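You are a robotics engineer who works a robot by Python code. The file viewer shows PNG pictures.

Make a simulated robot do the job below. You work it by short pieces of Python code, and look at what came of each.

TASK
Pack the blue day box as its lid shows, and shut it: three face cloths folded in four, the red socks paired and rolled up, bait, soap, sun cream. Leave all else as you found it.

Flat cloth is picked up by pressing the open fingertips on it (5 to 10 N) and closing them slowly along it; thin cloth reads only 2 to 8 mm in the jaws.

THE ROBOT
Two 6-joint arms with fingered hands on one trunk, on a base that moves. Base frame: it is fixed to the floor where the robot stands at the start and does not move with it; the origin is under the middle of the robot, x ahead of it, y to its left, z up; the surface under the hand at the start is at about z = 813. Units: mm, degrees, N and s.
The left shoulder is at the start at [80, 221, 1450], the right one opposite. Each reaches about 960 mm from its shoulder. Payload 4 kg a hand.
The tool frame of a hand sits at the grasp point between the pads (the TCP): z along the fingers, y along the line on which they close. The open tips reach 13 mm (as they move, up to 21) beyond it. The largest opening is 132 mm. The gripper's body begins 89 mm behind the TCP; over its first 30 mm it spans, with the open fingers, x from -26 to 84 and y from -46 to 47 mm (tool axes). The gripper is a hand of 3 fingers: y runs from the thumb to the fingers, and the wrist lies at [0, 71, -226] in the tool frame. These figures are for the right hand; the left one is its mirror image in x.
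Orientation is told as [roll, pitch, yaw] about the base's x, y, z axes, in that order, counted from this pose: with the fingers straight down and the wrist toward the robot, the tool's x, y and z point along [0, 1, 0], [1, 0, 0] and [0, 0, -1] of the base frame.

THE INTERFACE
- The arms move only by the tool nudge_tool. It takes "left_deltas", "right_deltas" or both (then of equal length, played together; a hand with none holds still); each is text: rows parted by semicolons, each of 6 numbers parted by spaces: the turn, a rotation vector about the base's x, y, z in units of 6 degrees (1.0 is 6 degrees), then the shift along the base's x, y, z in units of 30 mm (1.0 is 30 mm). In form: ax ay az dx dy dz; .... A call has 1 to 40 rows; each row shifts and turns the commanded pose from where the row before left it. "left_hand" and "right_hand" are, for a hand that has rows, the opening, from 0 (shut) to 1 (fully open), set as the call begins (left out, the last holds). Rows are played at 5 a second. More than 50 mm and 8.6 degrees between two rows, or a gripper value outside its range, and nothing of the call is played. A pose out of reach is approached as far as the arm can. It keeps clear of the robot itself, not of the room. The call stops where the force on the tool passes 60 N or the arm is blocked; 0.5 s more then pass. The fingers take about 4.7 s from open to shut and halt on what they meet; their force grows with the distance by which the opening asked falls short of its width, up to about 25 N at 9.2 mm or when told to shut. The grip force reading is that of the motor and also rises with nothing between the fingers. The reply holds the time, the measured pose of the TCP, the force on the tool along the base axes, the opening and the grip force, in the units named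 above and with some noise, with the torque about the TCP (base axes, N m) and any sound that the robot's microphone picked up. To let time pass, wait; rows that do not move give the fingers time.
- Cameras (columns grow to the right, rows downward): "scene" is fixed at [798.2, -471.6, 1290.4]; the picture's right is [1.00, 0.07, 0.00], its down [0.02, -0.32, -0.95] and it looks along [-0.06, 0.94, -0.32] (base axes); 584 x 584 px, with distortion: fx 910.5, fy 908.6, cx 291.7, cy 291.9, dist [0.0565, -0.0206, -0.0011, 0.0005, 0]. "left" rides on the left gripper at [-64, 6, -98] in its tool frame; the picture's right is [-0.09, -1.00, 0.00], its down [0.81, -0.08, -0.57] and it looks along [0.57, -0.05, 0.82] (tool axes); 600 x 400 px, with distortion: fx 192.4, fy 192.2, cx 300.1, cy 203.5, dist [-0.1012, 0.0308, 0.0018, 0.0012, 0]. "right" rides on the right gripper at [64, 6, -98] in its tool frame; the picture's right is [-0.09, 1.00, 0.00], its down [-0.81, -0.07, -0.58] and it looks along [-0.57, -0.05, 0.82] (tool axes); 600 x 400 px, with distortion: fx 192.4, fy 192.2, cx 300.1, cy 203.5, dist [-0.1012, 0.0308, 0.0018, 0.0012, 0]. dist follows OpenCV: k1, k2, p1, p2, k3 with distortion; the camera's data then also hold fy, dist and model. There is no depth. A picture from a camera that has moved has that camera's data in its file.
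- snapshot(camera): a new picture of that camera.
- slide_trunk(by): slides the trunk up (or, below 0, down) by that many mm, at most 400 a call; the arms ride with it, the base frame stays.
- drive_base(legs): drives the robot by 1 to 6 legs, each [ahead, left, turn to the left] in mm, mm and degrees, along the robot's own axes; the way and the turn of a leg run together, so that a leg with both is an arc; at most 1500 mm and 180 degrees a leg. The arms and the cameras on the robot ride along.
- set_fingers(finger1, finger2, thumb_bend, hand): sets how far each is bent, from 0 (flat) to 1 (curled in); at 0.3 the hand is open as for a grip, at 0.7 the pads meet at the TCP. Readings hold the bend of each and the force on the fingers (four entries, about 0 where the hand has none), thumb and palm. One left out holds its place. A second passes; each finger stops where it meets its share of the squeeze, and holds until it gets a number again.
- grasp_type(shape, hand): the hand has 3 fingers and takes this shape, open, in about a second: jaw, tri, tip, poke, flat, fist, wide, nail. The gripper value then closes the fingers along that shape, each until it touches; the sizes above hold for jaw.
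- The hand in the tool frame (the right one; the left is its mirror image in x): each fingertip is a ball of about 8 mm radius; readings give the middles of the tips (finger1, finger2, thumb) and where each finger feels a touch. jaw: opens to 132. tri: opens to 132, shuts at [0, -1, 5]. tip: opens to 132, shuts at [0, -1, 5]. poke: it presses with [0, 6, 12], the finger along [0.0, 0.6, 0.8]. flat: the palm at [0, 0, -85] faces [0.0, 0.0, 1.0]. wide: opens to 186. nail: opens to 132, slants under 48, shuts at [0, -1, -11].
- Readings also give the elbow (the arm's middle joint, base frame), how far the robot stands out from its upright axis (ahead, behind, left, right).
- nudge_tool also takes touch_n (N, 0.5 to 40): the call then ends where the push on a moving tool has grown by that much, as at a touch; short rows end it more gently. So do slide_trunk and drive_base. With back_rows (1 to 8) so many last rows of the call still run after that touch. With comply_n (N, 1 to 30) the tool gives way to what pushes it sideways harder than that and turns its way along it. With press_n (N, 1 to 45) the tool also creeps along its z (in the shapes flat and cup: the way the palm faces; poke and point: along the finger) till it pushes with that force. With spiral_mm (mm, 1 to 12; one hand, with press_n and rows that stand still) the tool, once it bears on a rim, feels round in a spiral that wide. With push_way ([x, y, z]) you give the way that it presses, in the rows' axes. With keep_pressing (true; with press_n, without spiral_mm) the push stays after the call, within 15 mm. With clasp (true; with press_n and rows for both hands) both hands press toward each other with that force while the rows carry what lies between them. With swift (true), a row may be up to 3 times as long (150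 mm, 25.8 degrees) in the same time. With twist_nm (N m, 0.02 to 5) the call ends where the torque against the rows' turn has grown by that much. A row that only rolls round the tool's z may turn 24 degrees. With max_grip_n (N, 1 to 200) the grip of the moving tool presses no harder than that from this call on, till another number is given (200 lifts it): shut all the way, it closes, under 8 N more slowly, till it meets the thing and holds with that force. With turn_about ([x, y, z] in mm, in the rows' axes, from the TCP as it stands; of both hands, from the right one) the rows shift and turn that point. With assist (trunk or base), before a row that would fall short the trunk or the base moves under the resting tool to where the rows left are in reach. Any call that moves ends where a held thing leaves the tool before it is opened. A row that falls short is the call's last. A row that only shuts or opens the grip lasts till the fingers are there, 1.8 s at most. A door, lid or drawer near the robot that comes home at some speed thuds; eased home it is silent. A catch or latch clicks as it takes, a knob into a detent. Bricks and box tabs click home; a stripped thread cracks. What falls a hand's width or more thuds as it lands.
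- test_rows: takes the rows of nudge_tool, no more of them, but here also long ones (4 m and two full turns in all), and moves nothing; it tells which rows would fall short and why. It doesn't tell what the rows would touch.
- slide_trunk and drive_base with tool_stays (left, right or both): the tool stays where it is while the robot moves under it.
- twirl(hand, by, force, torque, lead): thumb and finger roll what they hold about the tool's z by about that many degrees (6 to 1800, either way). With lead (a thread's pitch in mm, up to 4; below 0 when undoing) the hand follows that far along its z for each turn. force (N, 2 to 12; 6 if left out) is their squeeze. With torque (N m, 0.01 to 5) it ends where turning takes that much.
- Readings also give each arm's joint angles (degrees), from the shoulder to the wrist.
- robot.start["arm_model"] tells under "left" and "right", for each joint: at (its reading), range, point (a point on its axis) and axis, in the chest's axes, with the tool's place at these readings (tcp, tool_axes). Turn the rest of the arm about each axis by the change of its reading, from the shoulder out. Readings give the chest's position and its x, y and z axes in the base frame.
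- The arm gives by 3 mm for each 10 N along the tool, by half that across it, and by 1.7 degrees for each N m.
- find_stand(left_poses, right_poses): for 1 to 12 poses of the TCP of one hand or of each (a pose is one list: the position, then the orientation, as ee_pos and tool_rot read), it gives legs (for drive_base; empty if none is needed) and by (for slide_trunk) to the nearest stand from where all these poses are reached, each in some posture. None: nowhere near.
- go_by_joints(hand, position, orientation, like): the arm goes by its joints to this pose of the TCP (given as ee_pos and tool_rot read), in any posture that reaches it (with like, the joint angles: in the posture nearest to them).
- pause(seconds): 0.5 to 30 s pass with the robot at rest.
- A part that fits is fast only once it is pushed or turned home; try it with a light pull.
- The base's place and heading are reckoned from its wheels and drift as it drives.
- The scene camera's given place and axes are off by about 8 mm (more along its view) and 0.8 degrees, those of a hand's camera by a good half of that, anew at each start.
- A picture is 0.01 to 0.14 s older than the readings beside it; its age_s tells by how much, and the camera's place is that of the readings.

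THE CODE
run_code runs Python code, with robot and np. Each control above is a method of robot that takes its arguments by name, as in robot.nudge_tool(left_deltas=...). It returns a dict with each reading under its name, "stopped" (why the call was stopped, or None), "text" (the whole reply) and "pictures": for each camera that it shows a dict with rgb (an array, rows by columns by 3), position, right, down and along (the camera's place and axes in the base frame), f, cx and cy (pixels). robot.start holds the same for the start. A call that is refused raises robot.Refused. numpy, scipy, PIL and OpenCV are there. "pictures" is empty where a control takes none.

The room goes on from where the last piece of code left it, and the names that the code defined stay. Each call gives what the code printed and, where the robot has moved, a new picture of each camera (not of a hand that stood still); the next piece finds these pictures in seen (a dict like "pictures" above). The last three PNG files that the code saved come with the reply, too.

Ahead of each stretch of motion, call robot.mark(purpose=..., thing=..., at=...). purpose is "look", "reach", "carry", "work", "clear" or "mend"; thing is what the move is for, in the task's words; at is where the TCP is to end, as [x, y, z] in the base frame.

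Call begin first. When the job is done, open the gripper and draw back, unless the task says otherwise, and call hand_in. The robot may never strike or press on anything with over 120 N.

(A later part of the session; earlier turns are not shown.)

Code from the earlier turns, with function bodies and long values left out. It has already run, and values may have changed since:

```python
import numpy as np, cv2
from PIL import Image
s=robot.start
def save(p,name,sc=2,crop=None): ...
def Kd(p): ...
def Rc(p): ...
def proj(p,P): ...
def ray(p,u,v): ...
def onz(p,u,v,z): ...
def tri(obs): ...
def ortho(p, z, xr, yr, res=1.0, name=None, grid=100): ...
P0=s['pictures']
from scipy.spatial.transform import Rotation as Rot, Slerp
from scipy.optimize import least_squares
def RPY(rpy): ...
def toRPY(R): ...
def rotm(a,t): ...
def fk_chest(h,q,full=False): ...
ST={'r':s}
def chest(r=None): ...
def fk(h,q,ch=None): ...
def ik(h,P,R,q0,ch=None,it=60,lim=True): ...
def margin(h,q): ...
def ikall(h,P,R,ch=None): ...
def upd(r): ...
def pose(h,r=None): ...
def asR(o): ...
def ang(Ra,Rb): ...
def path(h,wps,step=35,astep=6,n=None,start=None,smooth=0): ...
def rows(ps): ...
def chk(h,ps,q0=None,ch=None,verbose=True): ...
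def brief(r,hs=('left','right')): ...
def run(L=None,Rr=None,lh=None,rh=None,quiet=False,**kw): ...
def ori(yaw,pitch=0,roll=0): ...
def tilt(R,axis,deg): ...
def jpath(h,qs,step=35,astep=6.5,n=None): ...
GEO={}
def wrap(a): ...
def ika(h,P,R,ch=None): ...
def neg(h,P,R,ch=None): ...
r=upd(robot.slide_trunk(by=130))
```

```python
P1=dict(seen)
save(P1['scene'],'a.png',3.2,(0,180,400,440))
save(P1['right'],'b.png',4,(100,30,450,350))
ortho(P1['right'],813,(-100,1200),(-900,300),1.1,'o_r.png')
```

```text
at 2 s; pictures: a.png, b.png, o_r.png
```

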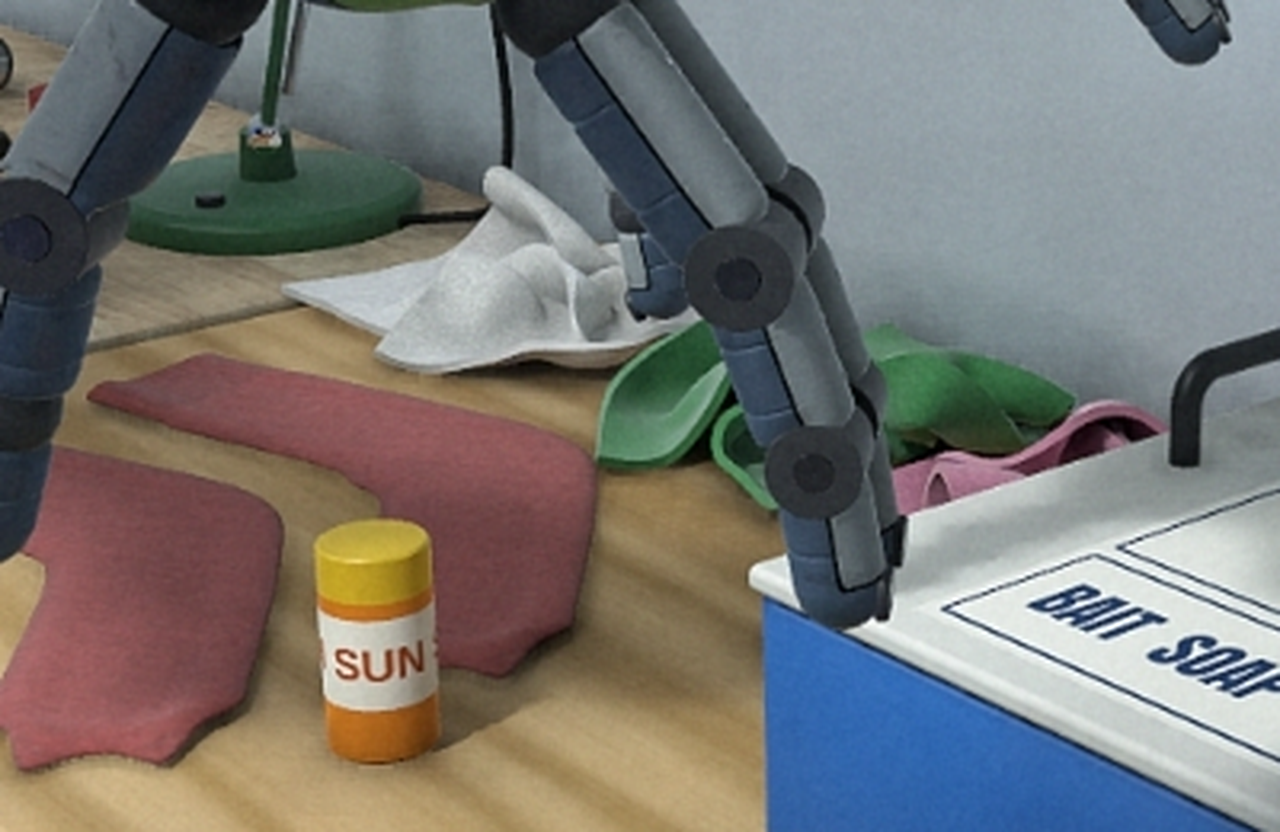

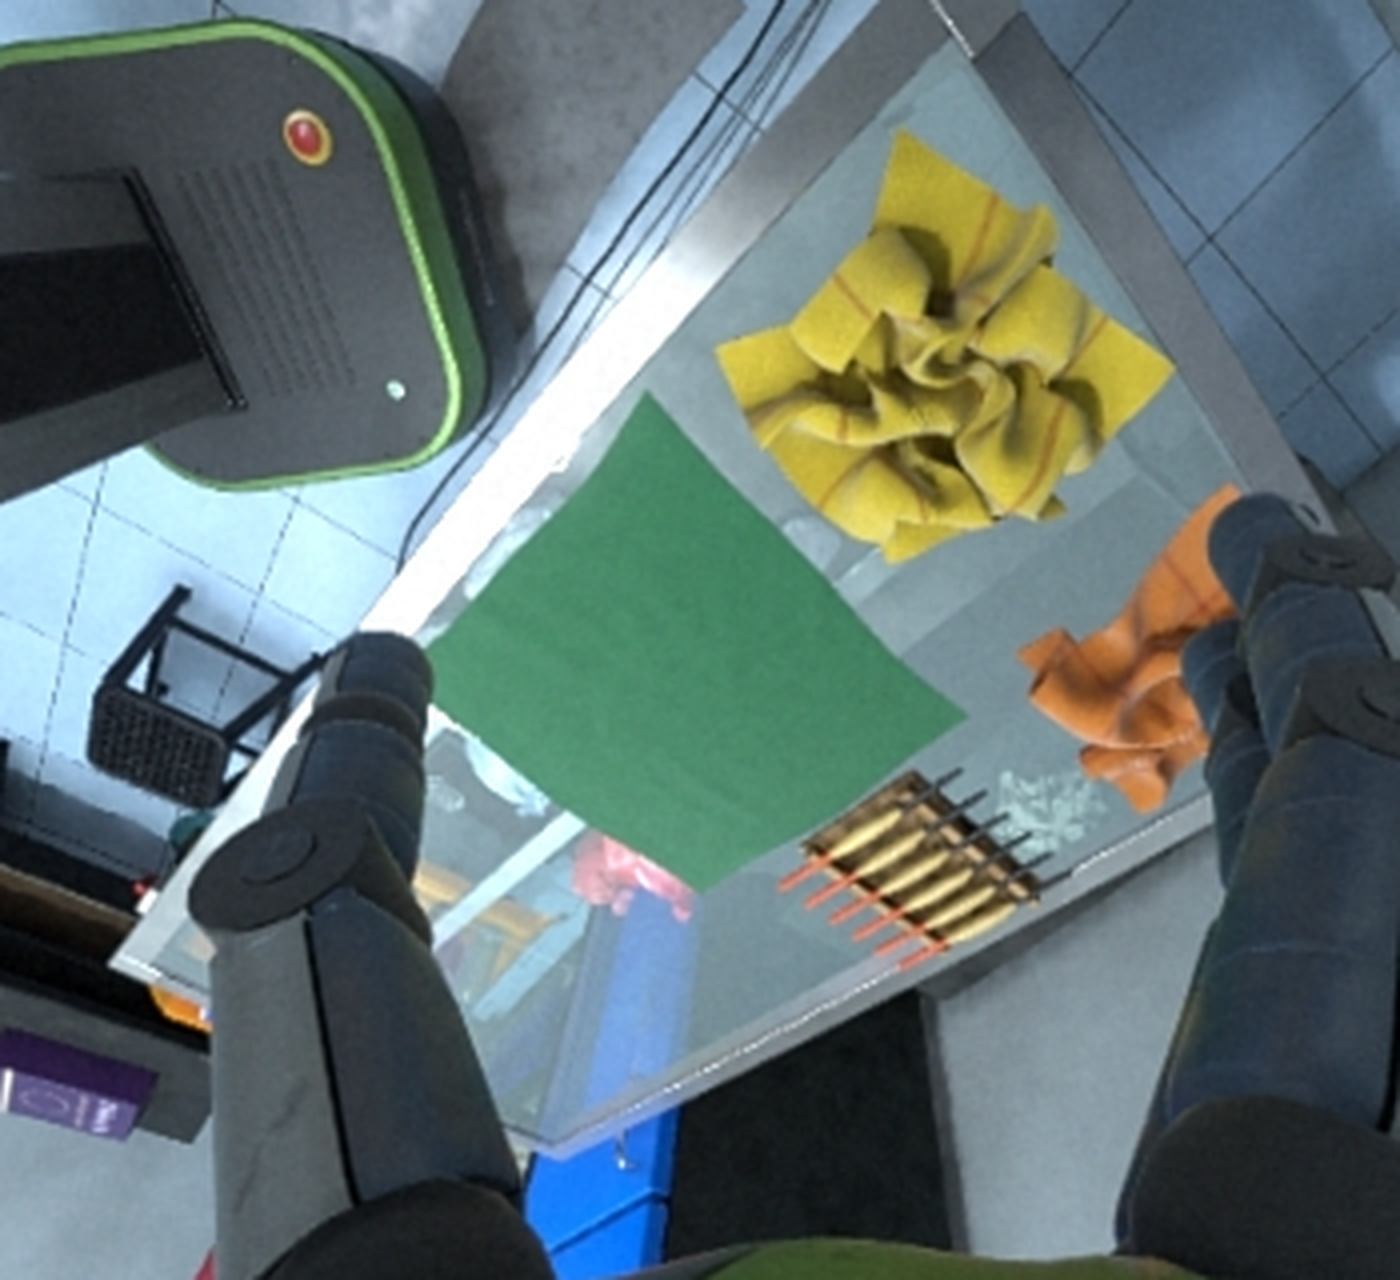

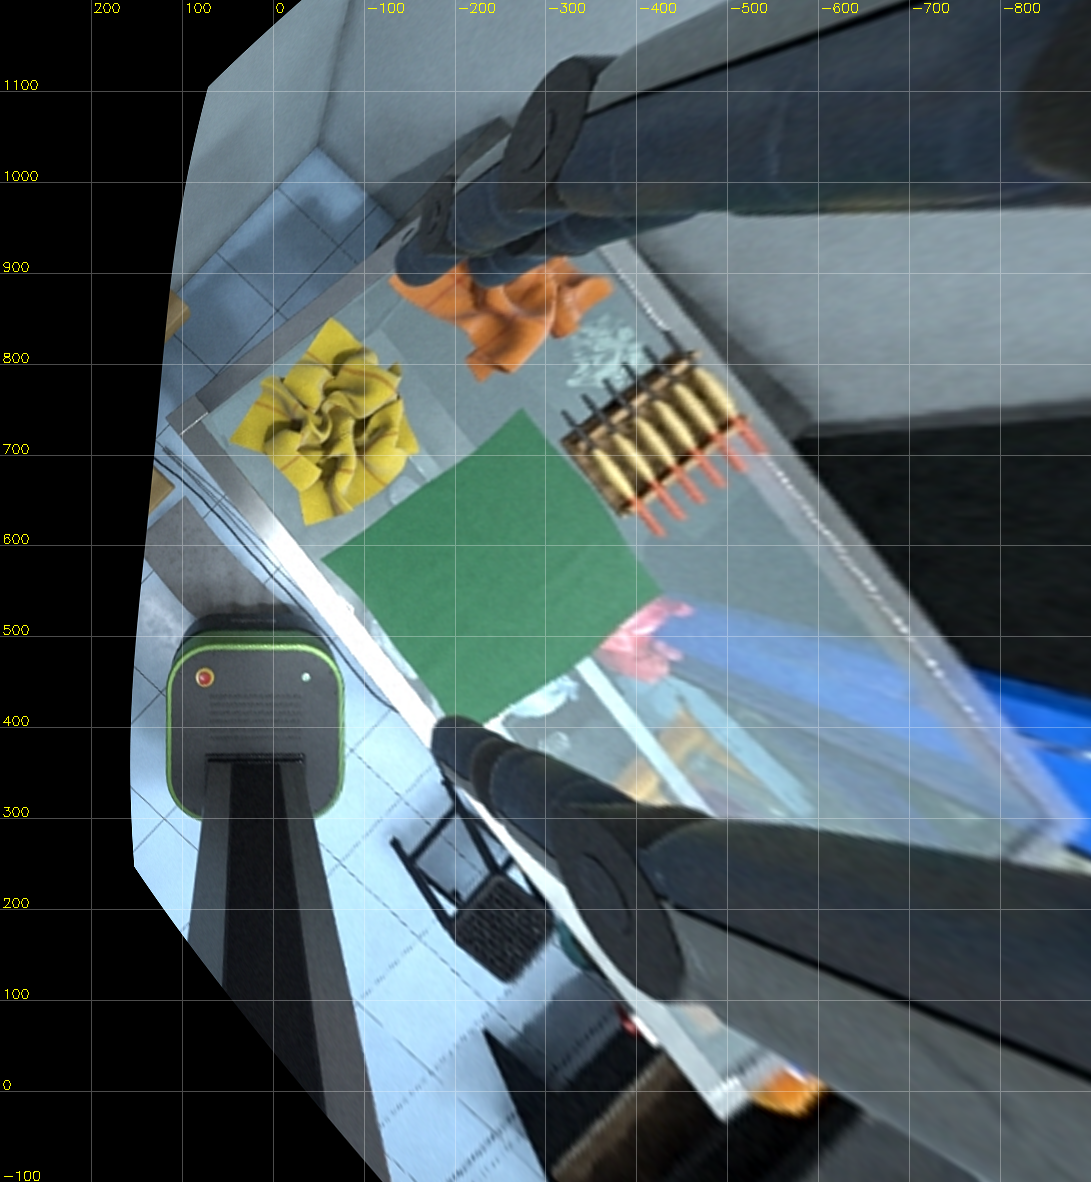

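```python
ortho(P1['left'],813,(100,1100),(0,1200),1.0,'o_l.png')
ortho(P1['scene'],813,(100,1100),(0,1200),1.0,'o_s.png')
ortho(P0['right'],813,(350,900),(-480,70),0.5,'o_r.png',grid=0)
```

```text
at 2 s; pictures: o_l.png, o_s.png, o_r.png
```

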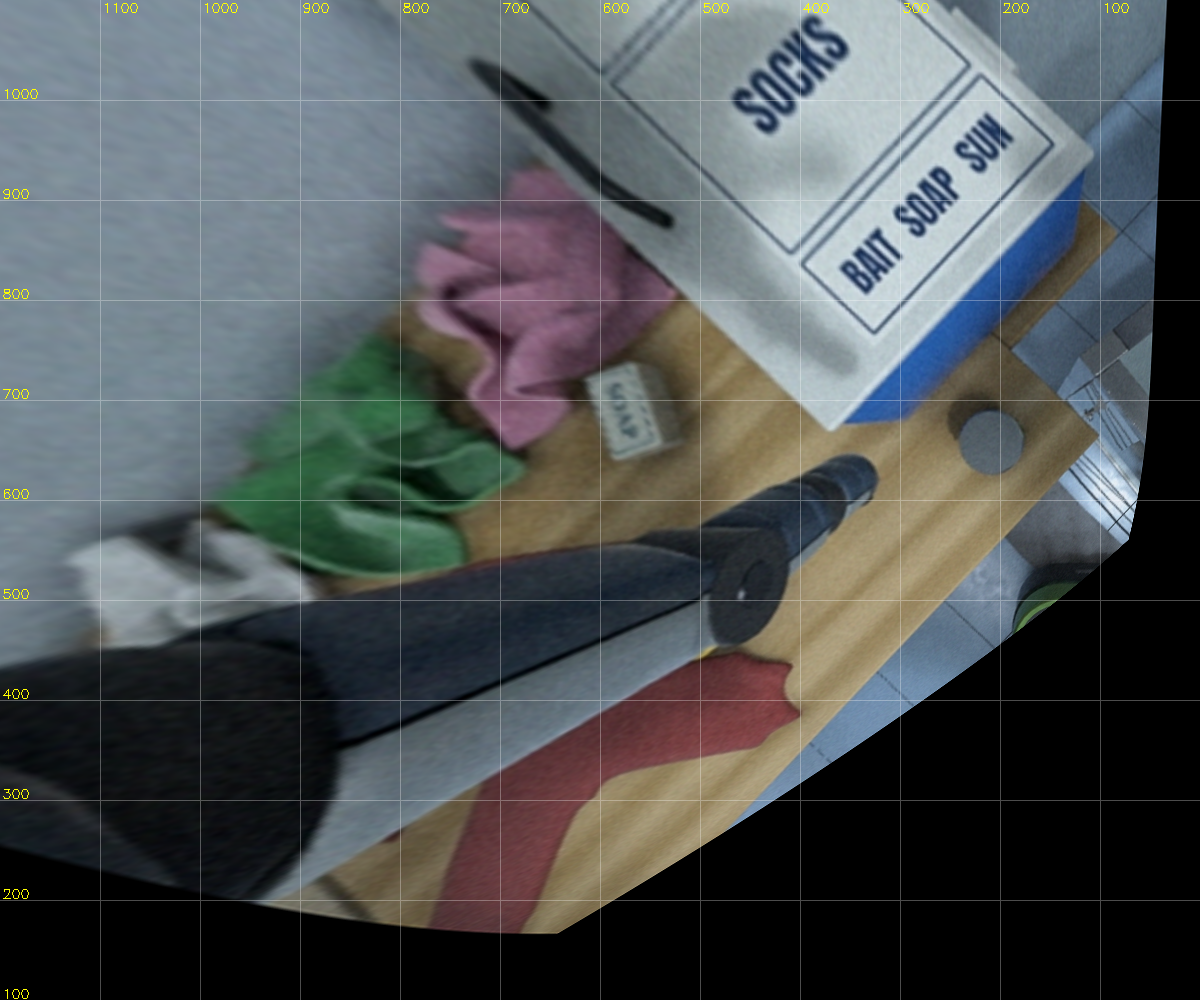

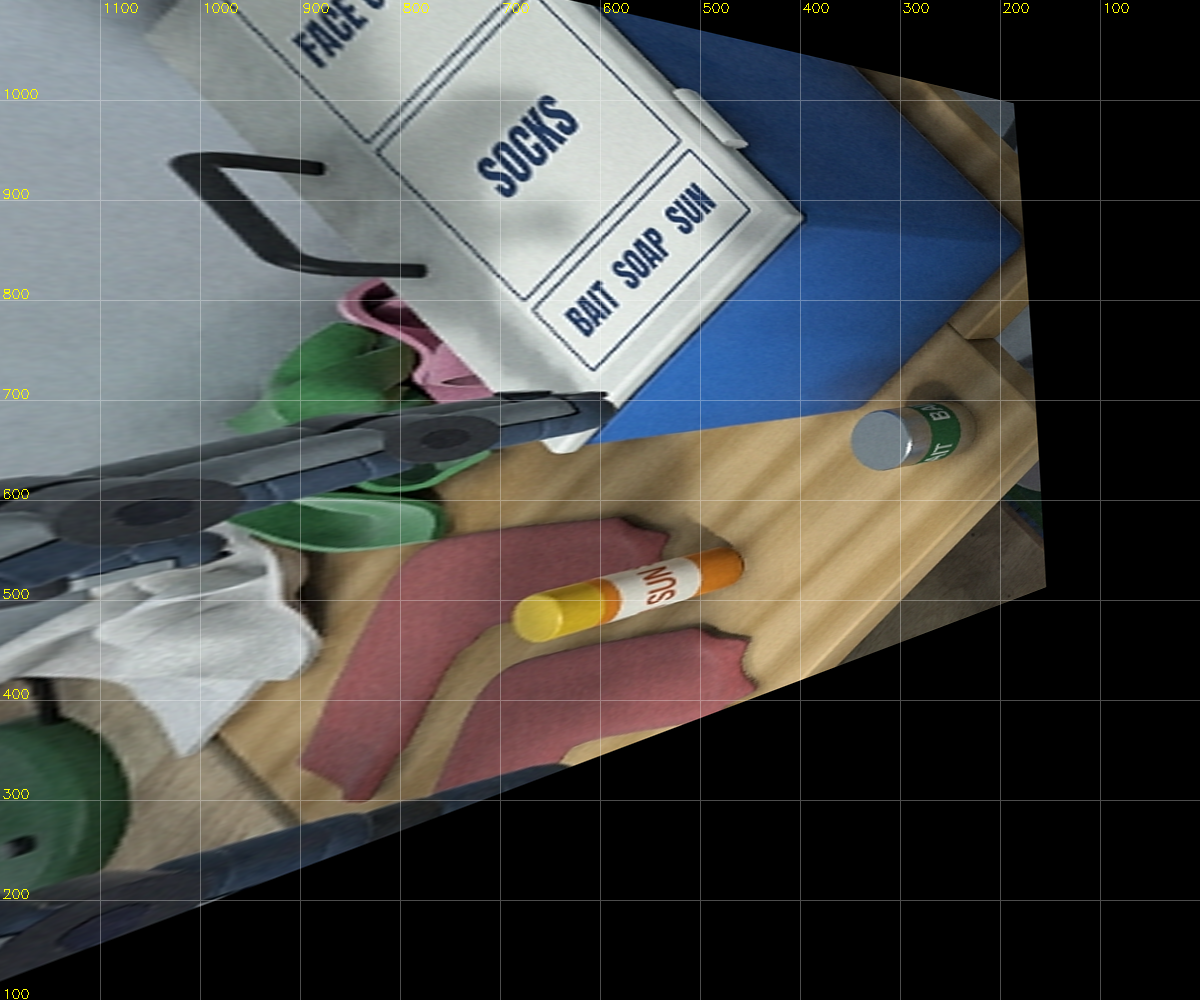

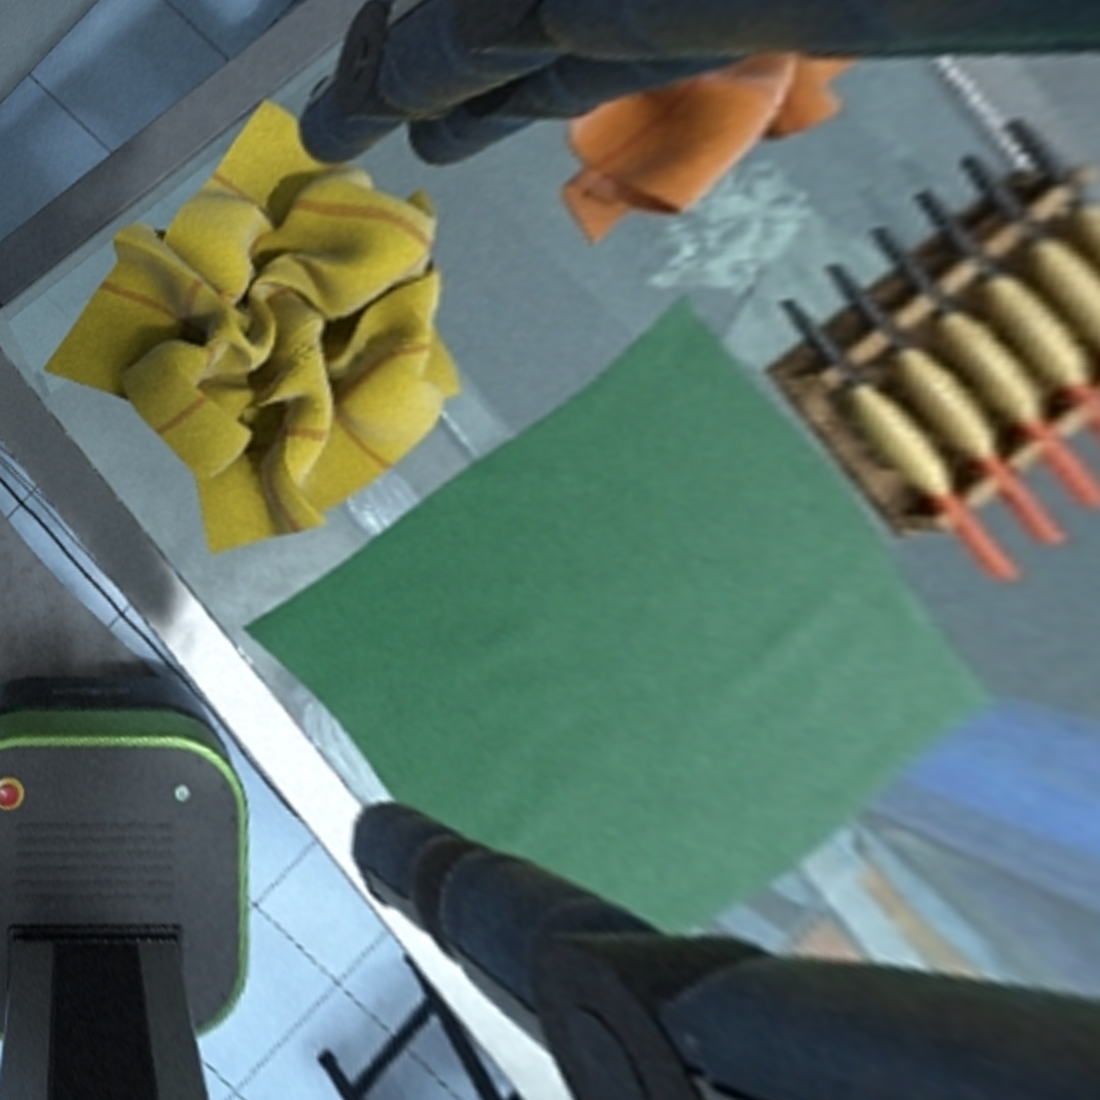

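```python
def zoom(p,box,sc,name,tick=10,marks=None):
    x0,y0,x1,y1=box
    rgb=p['rgb'] if isinstance(p,dict) else p
    M=np.array([[sc,0,-x0*sc],[0,sc,-y0*sc]],float)
    im=cv2.warpAffine(rgb,M,(int((x1-x0)*sc),int((y1-y0)*sc)),flags=cv2.INTER_CUBIC)
    ov=im.copy()
    for x in range(int(np.ceil(x0/tick)*tick),x1,tick):
        c=int((x-x0)*sc);cv2.line(ov,(c,0),(c,im.shape[0]),(255,255,0),1);cv2.putText(im,str(x),(c+1,11),0,0.38,(255,0,0),1);cv2.putText(ov,str(x),(c+1,11),0,0.38,(255,0,0),1)
    for y in range(int(np.ceil(y0/tick)*tick),y1,tick):
        c=int((y-y0)*sc);cv2.line(ov,(0,c),(im.shape[1],c),(255,255,0),1);cv2.putText(im,str(y),(1,c-1),0,0.38,(255,0,0),1);cv2.putText(ov,str(y),(1,c-1),0,0.38,(255,0,0),1)
    im=cv2.addWeighted(im,0.82,ov,0.18,0)
    if marks is not None:
        for u,v in np.asarray(marks).reshape(-1,2):
            if np.isfinite(u):cv2.circle(im,(int((u-x0)*sc),int((v-y0)*sc)),3,(255,0,255),-1)
    Image.fromarray(im).save(name)
zoom(P0['left'],(130,0,400,320),4,'a.png',20)
zoom(P1['left'],(180,30,420,280),5,'b.png',20)
zoom(P1['scene'],(220,260,584,584),4,'c.png',20)
```

```text
at 2 s; pictures: a.png, b.png, c.png
```

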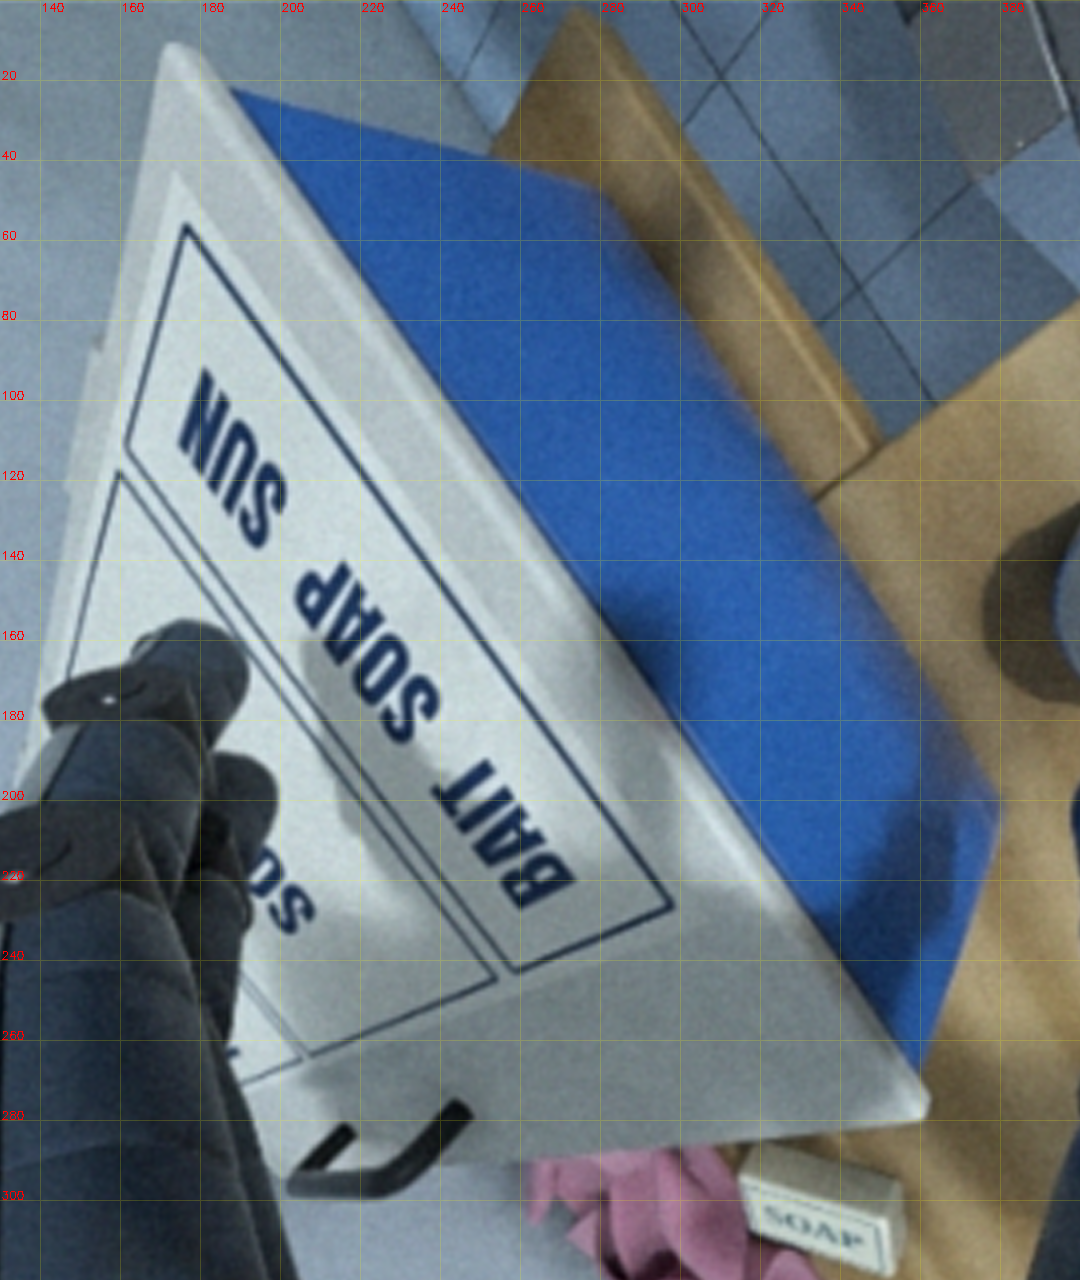

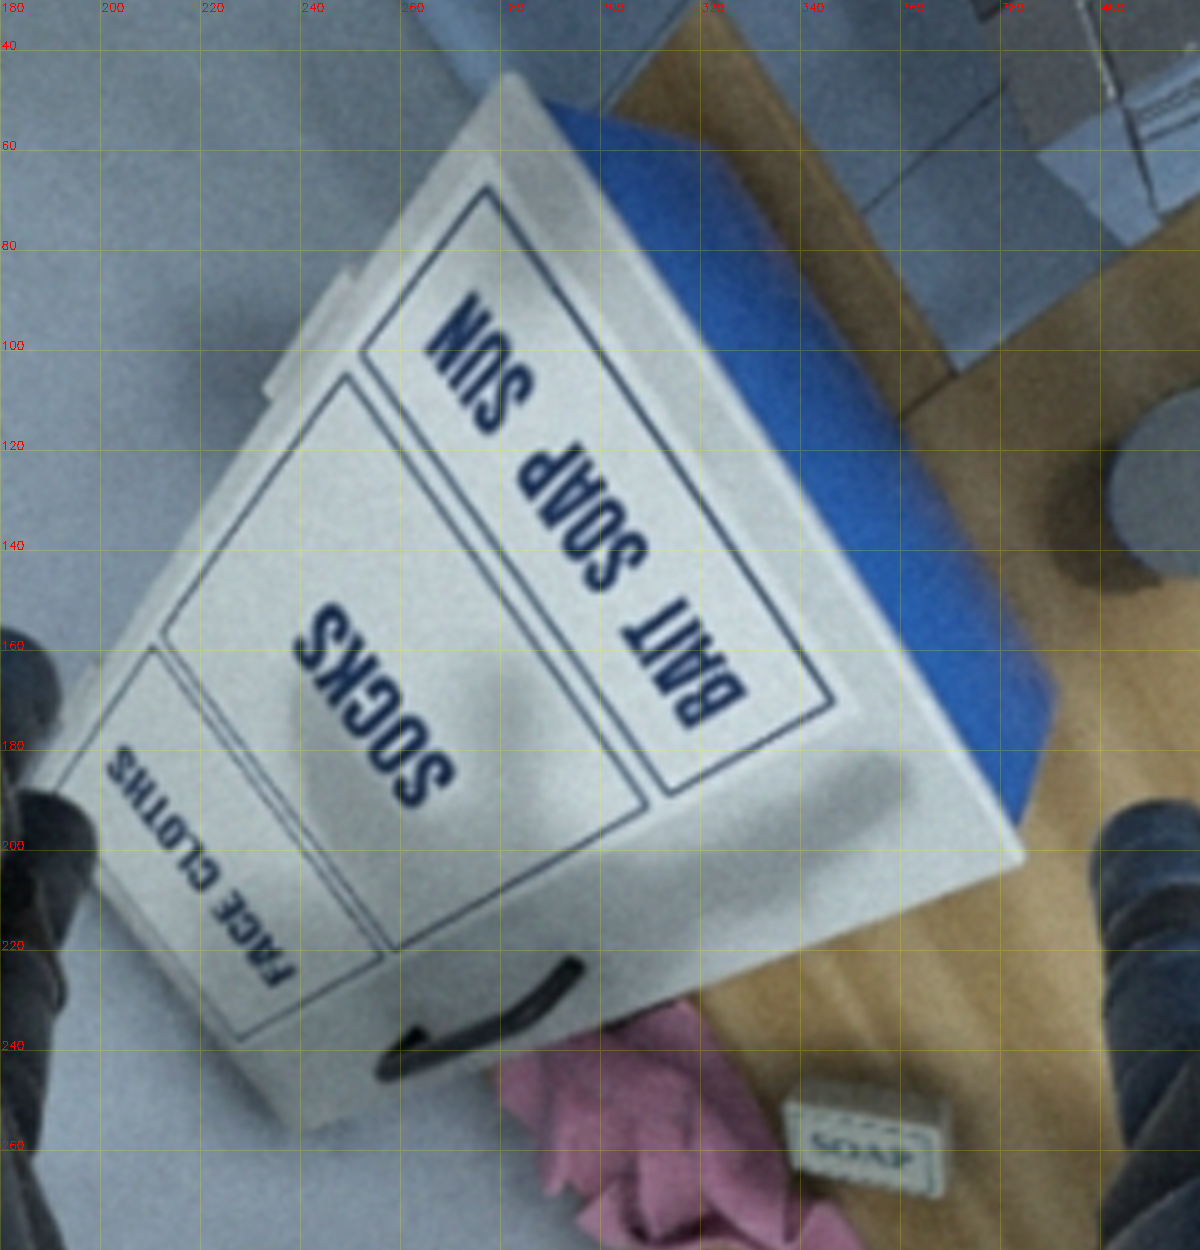

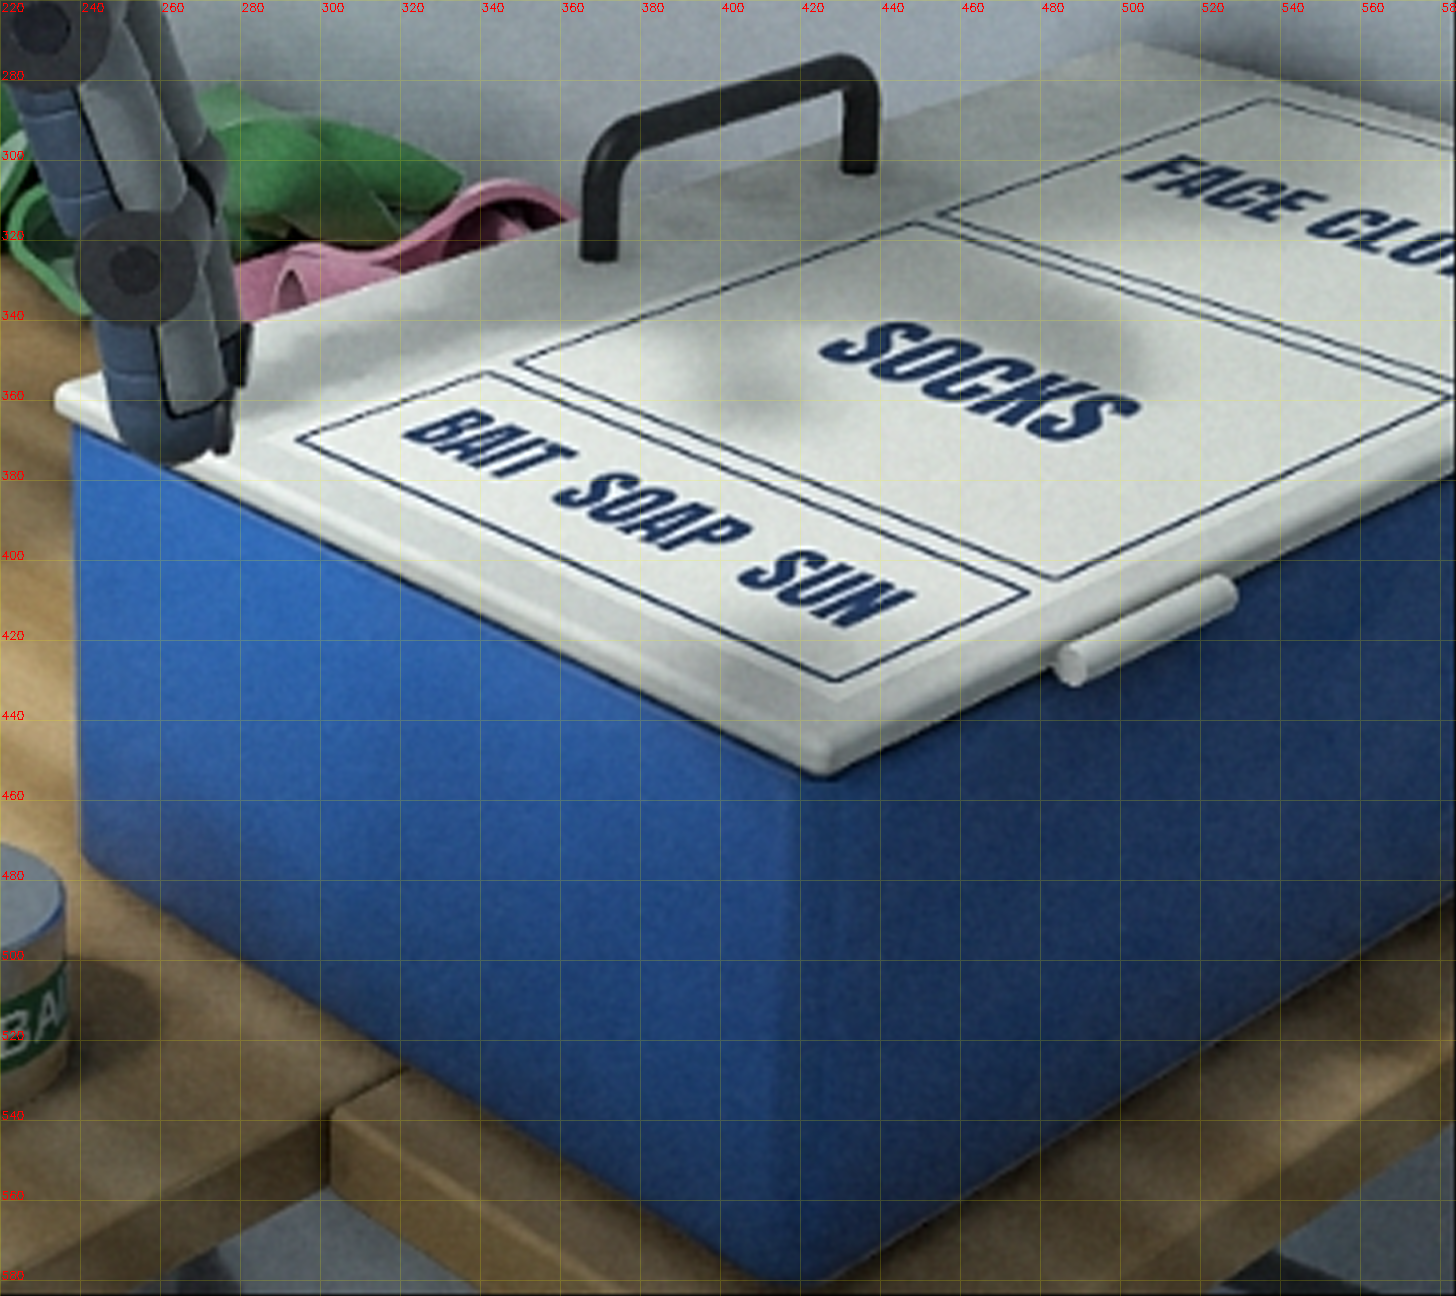

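```python
def tips(h,r=None):
    r=r or ST['r'];P,R=pose(h,r);return P+np.array(r[h+'_fingertips'])@R.T
RD0=s;RD1=ST['r']
for rd,pp,n in((RD0,P0,'a.png'),(RD1,P1,'b.png')):
    T=np.r_[tips('left',rd),tips('right',rd)];uv=proj(pp['scene'],T);print(uv)
    zoom(pp['scene'],(0,160,420,584),3,n,20,uv)
print(proj(P0['left'],tips('left',s)),proj(P0['right'],tips('right',s)))
zoom(P0['left'],(140,130,460,260),4,'c.png',20,proj(P0['left'],tips('left',s)))
```

```text
[[345.4 337.6]
 [344.9 327.4]
 [187.8 404.9]
 [247.8 540.2]
 [242.4 566.2]
 [-10.9 542.4]]
[[348.4 179.8]
 [347.8 173.9]
 [181.4 259.8]
 [242.  335.3]
 [236.  353.4]
 [-38.7 334.9]]
[[179.2 167.8]
 [188.9 200. ]
 [414.5 204.7]] [[423.4 164.9]
 [413.2 198.5]
 [189.4 201.6]]
at 2 s; pictures: a.png, b.png, c.png
```

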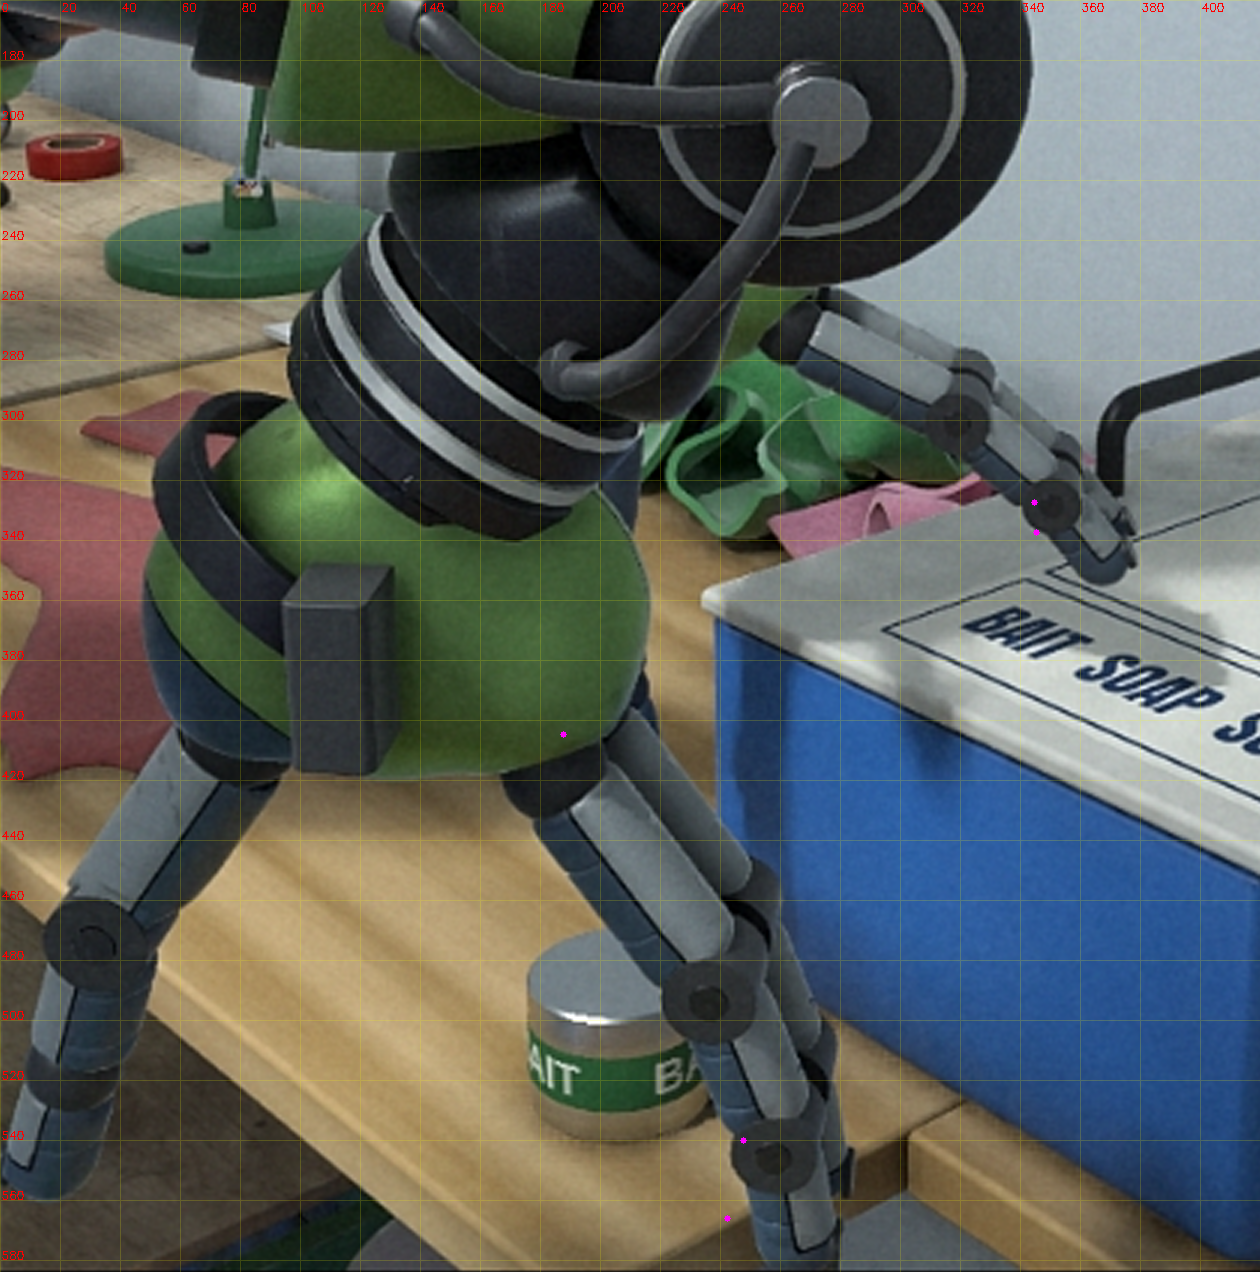

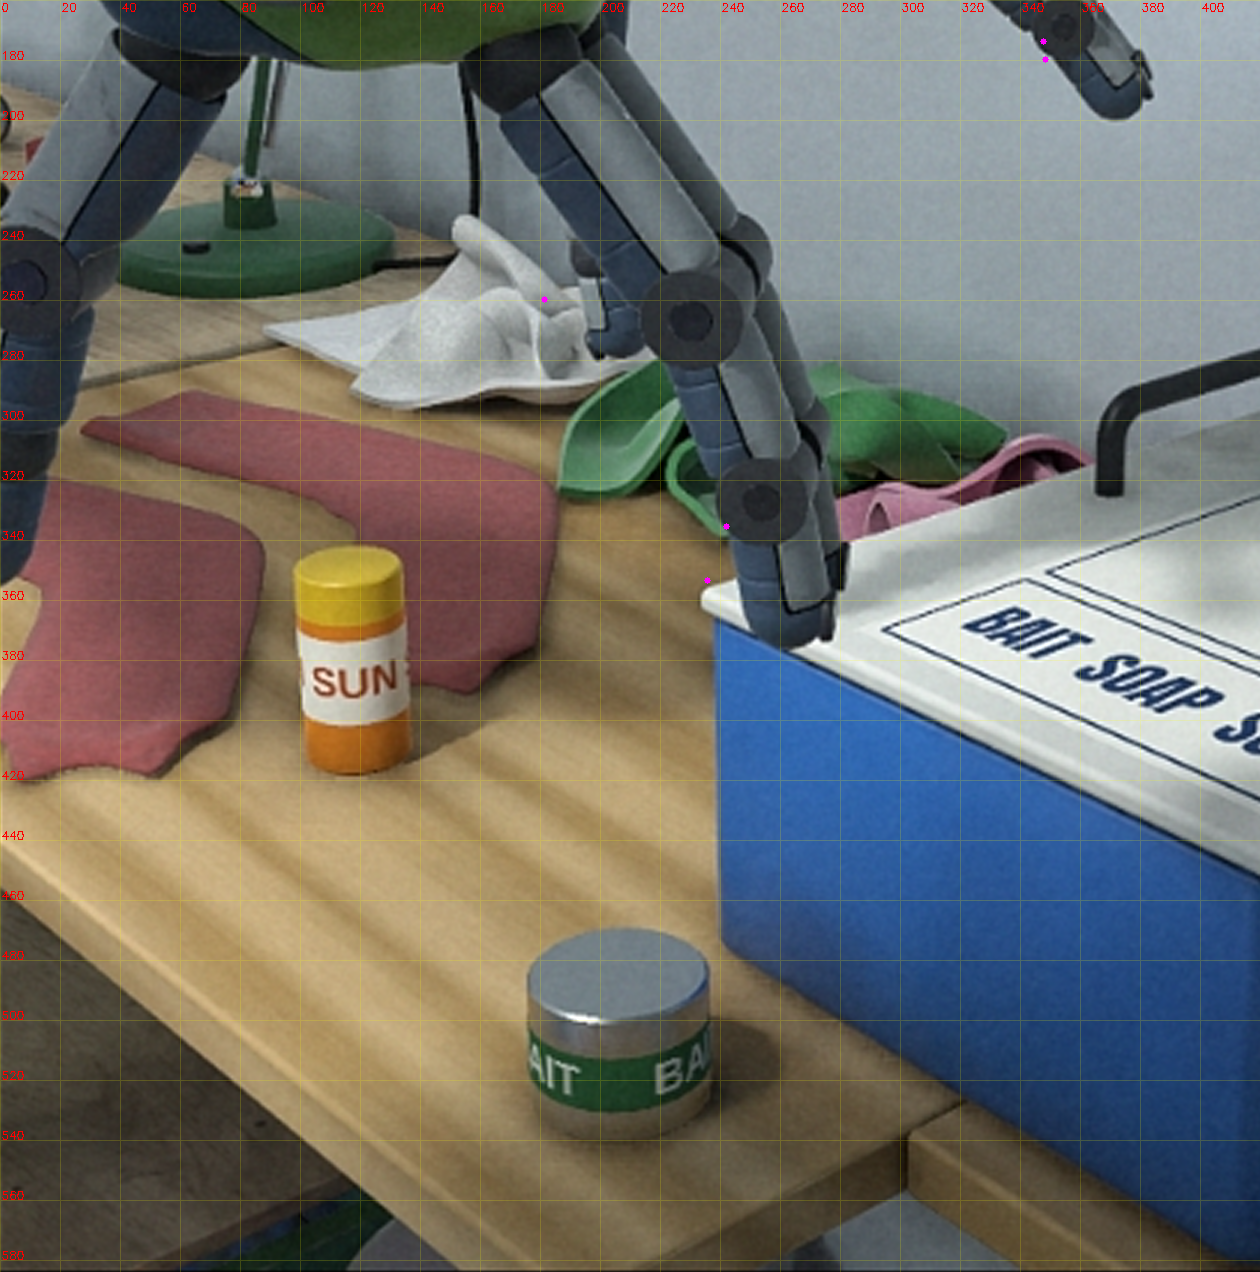

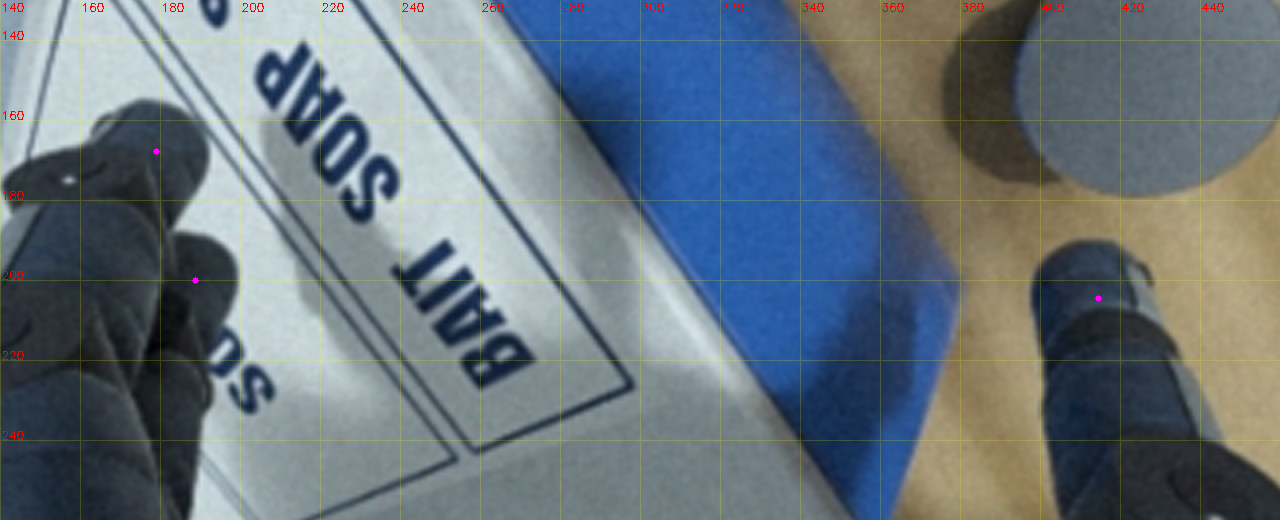

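```python
CAL={'scene':np.zeros(6),'left':np.zeros(6),'right':np.zeros(6)}
def cal(p,name,c=None):
    c=CAL[name] if c is None else c
    q=dict(p);R=Rc(p);q['position']=np.array(p['position'],float)+c[:3]@R
    R2=Rot.from_rotvec(np.radians(c[3:])).as_matrix().T@R
    q['right'],q['down'],q['along']=R2;return q
IM={'s':(P1['scene'],'scene'),'l0':(P0['left'],'left'),'l1':(P1['left'],'left'),'r0':(P0['right'],'right'),'r1':(P1['right'],'right')}
OBS={'A':{'l0':(298.3,226.7),'l1':(346.8,170.6),'s':(294,370)},
'B':{'l0':(176.6,56.3),'l1':(277.2,67.3),'s':(429,430.3)},
'C':{'l0':(258.5,243.2),'l1':(314,189.2),'s':(342.5,353)},
'D':{'l0':(161.2,112),'l1':(252,100.5),'s':(477,408)},
'E':{'l0':(254.3,244.8),'l1':(309.6,191),'s':(348.5,350.7)},
'F':{'l0':(159.8,117.7),'l1':(249.3,104.7),'s':(484,404.8)},
'G':{'l0':(207.5,264),'l1':(258.8,220.2),'s':(449,315.5)},
'H':{'l1':(212.4,157),'s':(582.5,359.3)},
'I':{'l1':(227.6,238.2),'s':(536.5,284.5)},
'hn':{'l0':(244.5,277),'l1':(294.6,223),'s':(369.8,324.5)},
'hf':{'l0':(216.5,283),'l1':(263.4,237.5),'s':(434.7,302.7)},
'tj':{'l0':(350,112.5),'l1':(371.6,105),'s':(302.5,539)}}
LID='A B C D E F G H I hn hf'.split()
KN=[('s',tips('left',RD0)[0],(366.5,344.5),1.5),('s',tips('right',RD0)[2],(17,545),2),('s',tips('left',RD1)[0],(371.5,189.5),1.5),('s',tips('right',RD1)[1],(262,361.5),1.5),('s',tips('left',RD1)[2],(205,268),2),
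('l0',tips('left',RD0)[0],(178,168),1.5),('l0',tips('left',RD0)[1],(187.5,200),1.5),('l0',tips('left',RD0)[2],(412.5,203.5),1.5)]
def BA(verbose=True):
    names=list(OBS);X0=[tri([(cal(*IM[k]),*uv) for k,uv in OBS[n].items()])[0] for n in names]
    ims=[k for k in IM if k!='s']
    def unpack(x):
        C={'scene':x[:6],'left':x[6:12],'right':x[12:18]};E=x[19:19+6*len(ims)].reshape(-1,6);X=x[19+6*len(ims):].reshape(-1,3)
        cams={k:cal(IM[k][0],IM[k][1],C[IM[k][1]]+(E[ims.index(k)] if k in ims else 0)) for k in IM}
        return C,x[18],E,X,cams
    def f(x):
        C,zl,E,X,cams=unpack(x);r=[C['scene']/[6,6,10,.7,.7,.7],C['left']/[3,3,4,.4,.4,.4],C['right']/[3,3,4,.4,.4,.4],(E/[.7,.7,.7,.12,.12,.12]).ravel()]
        for n,P in zip(names,X):
            for k,uv in OBS[n].items():r.append((proj(cams[k],P)[0]-uv)/0.5)
            if n in LID:r.append([(P[2]-zl)/0.5])
        for k,P,uv,sg in KN:r.append((proj(cams[k],P)[0]-uv)/sg)
        return np.concatenate(r)
    x0=np.r_[CAL['scene'],CAL['left'],CAL['right'],950,np.zeros(6*len(ims)),np.ravel(X0)]
    o=least_squares(f,x0,loss='soft_l1',f_scale=2);C,zl,E,X,cams=unpack(o.x)
    CAL.update(C)
    if verbose:print({k:v.round(2).tolist() for k,v in C.items()},'zlid',zl,'rms',np.sqrt(np.mean(o.fun**2)))
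    return dict(zip(names,X)),zl,cams
PT,ZL,cams=BA()
d=PT['I']-PT['A'];HD=np.degrees(np.arctan2(d[1],d[0]));d=PT['A']-PT['B'];print(HD,np.degrees(np.arctan2(d[1],d[0]))-90)
U=np.array([np.cos(np.radians(HD)),np.sin(np.radians(HD)),0]);V=np.array([-U[1],U[0],0]);Z=np.array([0,0,1.])
def uvz(P): P=np.asarray(P);return np.stack([P@U,P@V,P[...,2]],-1)
def W(u,v,z): return u*U+v*V+z*Z
for n in PT:print(n,PT[n],uvz(PT[n]))
S=cams['s']
for n,uv in dict(lid_fn=(234,357),lid_hn=(426,443),lid_ff=(503,270),hinge_near=(488,426)).items():print(n,uvz(onz(S,*uv,ZL if 'lid' in n else ZL-5)))
for n,uv in dict(lid_fn=(384.5,201),lid_hn=(282,44),lid_ff=(239,257)).items():print(n,uvz(onz(cams['l1'],*uv,ZL)))
for z in range(975,1000,5):print(z,uvz(onz(S,403,286,z)),uvz(onz(cams['l1'],272,239,z)))
```

```text
{'scene': [-4.94, -1.5, -7.99, 0.4, -1.02, -0.37], 'left': [1.17, 0.16, 0.93, 0.08, -0.1, -0.16], 'right': [0.0, -0.0, 0.0, 0.0, 0.0, -0.0]} zlid 974.1501953973311 rms 0.4088611914554424
46.51023909056808 46.73392335156805
A [733.2 256.5 974.3] [ 690.7 -355.4  974.3]
B [844.7 151.6 974.1] [ 691.3 -508.5  974.1]
C [774.  299.6 974.1] [ 750.1 -355.4  974.1]
D [885.2 194.4 974.2] [ 750.3 -508.4  974.2]
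E [779.6 305.1 974.3] [ 757.9 -355.7  974.3]
F [891.2 200.5 974.1] [ 758.8 -508.5  974.1]
G [879.6 410.6 974. ] [ 903.2 -355.6  974. ]
H [990.3 305.4 973.9] [ 903.1 -508.3  973.9]
I [985.6 522.6 974.1] [1057.5 -355.4  974.1]
hn [799.3 377.  974.3] [ 823.6 -320.4  974.3]
hf [868.  451.1 974.2] [ 924.7 -319.2  974.2]
tj [745.5 187.9 848.4] [ 649.4 -411.6  848.4]
lid_fn [ 669.8 -296.5  974.2]
lid_hn [ 673.9 -520.3  974.2]
lid_ff [1075.7 -296.8  974.2]
hinge_near [ 739.  -527.8  969.2]
lid_fn [ 670.  -298.3  974.2]
lid_hn [ 670.3 -521.   974.2]
lid_ff [1072.2 -296.5  974.2]
975 [ 939.3 -260.8  975. ] [ 904.3 -308.9  975. ]
980 [ 927.7 -270.9  980. ] [ 897.3 -310.7  980. ]
985 [ 916.1 -281.   985. ] [ 890.4 -312.4  985. ]
990 [ 904.5 -291.1  990. ] [ 883.4 -314.2  990. ]
995 [ 892.9 -301.2  995. ] [ 876.5 -316.   995. ]
at 2 s; pictures: none, as the robot has not moved
```

```python
def orthoF(p,z,ur,vr,res=1.0,name=None,grid=50,hd=None,marks=None):
    hd=HD if hd is None else hd
    Uu=np.array([np.cos(np.radians(hd)),np.sin(np.radians(hd)),0]);Vv=np.array([-Uu[1],Uu[0],0])
    xs=np.arange(ur[1],ur[0],-res); ys=np.arange(vr[1],vr[0],-res)
    X,Y=np.meshgrid(xs,ys,indexing='ij')
    Pw=X.reshape(-1,1)*Uu+Y.reshape(-1,1)*Vv+z*Z
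    uv=np.nan_to_num(proj(p,Pw),nan=-10).clip(-50,5000).astype(np.float32)
    im=np.ascontiguousarray(cv2.remap(p['rgb'],uv[:,0].reshape(X.shape),uv[:,1].reshape(X.shape),cv2.INTER_CUBIC))
    if grid:
        ov=im.copy()
        for x in np.arange(np.ceil(ur[0]/grid)*grid,ur[1],grid):
            r=int(round((ur[1]-x)/res)); cv2.line(ov,(0,r),(im.shape[1],r),(255,255,255),1)
            for o in(im,ov):cv2.putText(o,str(int(x)),(2,r-2),0,0.42,(255,255,0),1)
        for y in np.arange(np.ceil(vr[0]/grid)*grid,vr[1],grid):
            c=int(round((vr[1]-y)/res)); cv2.line(ov,(c,0),(c,im.shape[0]),(255,255,255),1)
            for o in(im,ov):cv2.putText(o,str(int(y)),(c+2,12),0,0.42,(255,255,0),1)
        im=cv2.addWeighted(im,0.78,ov,0.22,0)
    if marks is not None:
        for m in marks:cv2.circle(im,(int((vr[1]-m[1])/res),int((ur[1]-m[0])/res)),3,(255,0,255),-1)
    if name: Image.fromarray(im).save(name)
    return im
ZT=848
a=orthoF(cams['s'],ZT,(480,1150),(-650,500),1.0);b=orthoF(cams['l1'],ZT,(480,1150),(-650,500),1.0)
Image.fromarray(np.r_[a,b]).save('a.png')
orthoF(cams['r1'],0,(-800,1400),(-1400,600),2,'b.png',200,hd=0)
orthoF(cams['l1'],0,(-800,1400),(-400,1600),2,'c.png',200,hd=0)
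```

```text
at 2 s; pictures: a.png, b.png, c.png
```

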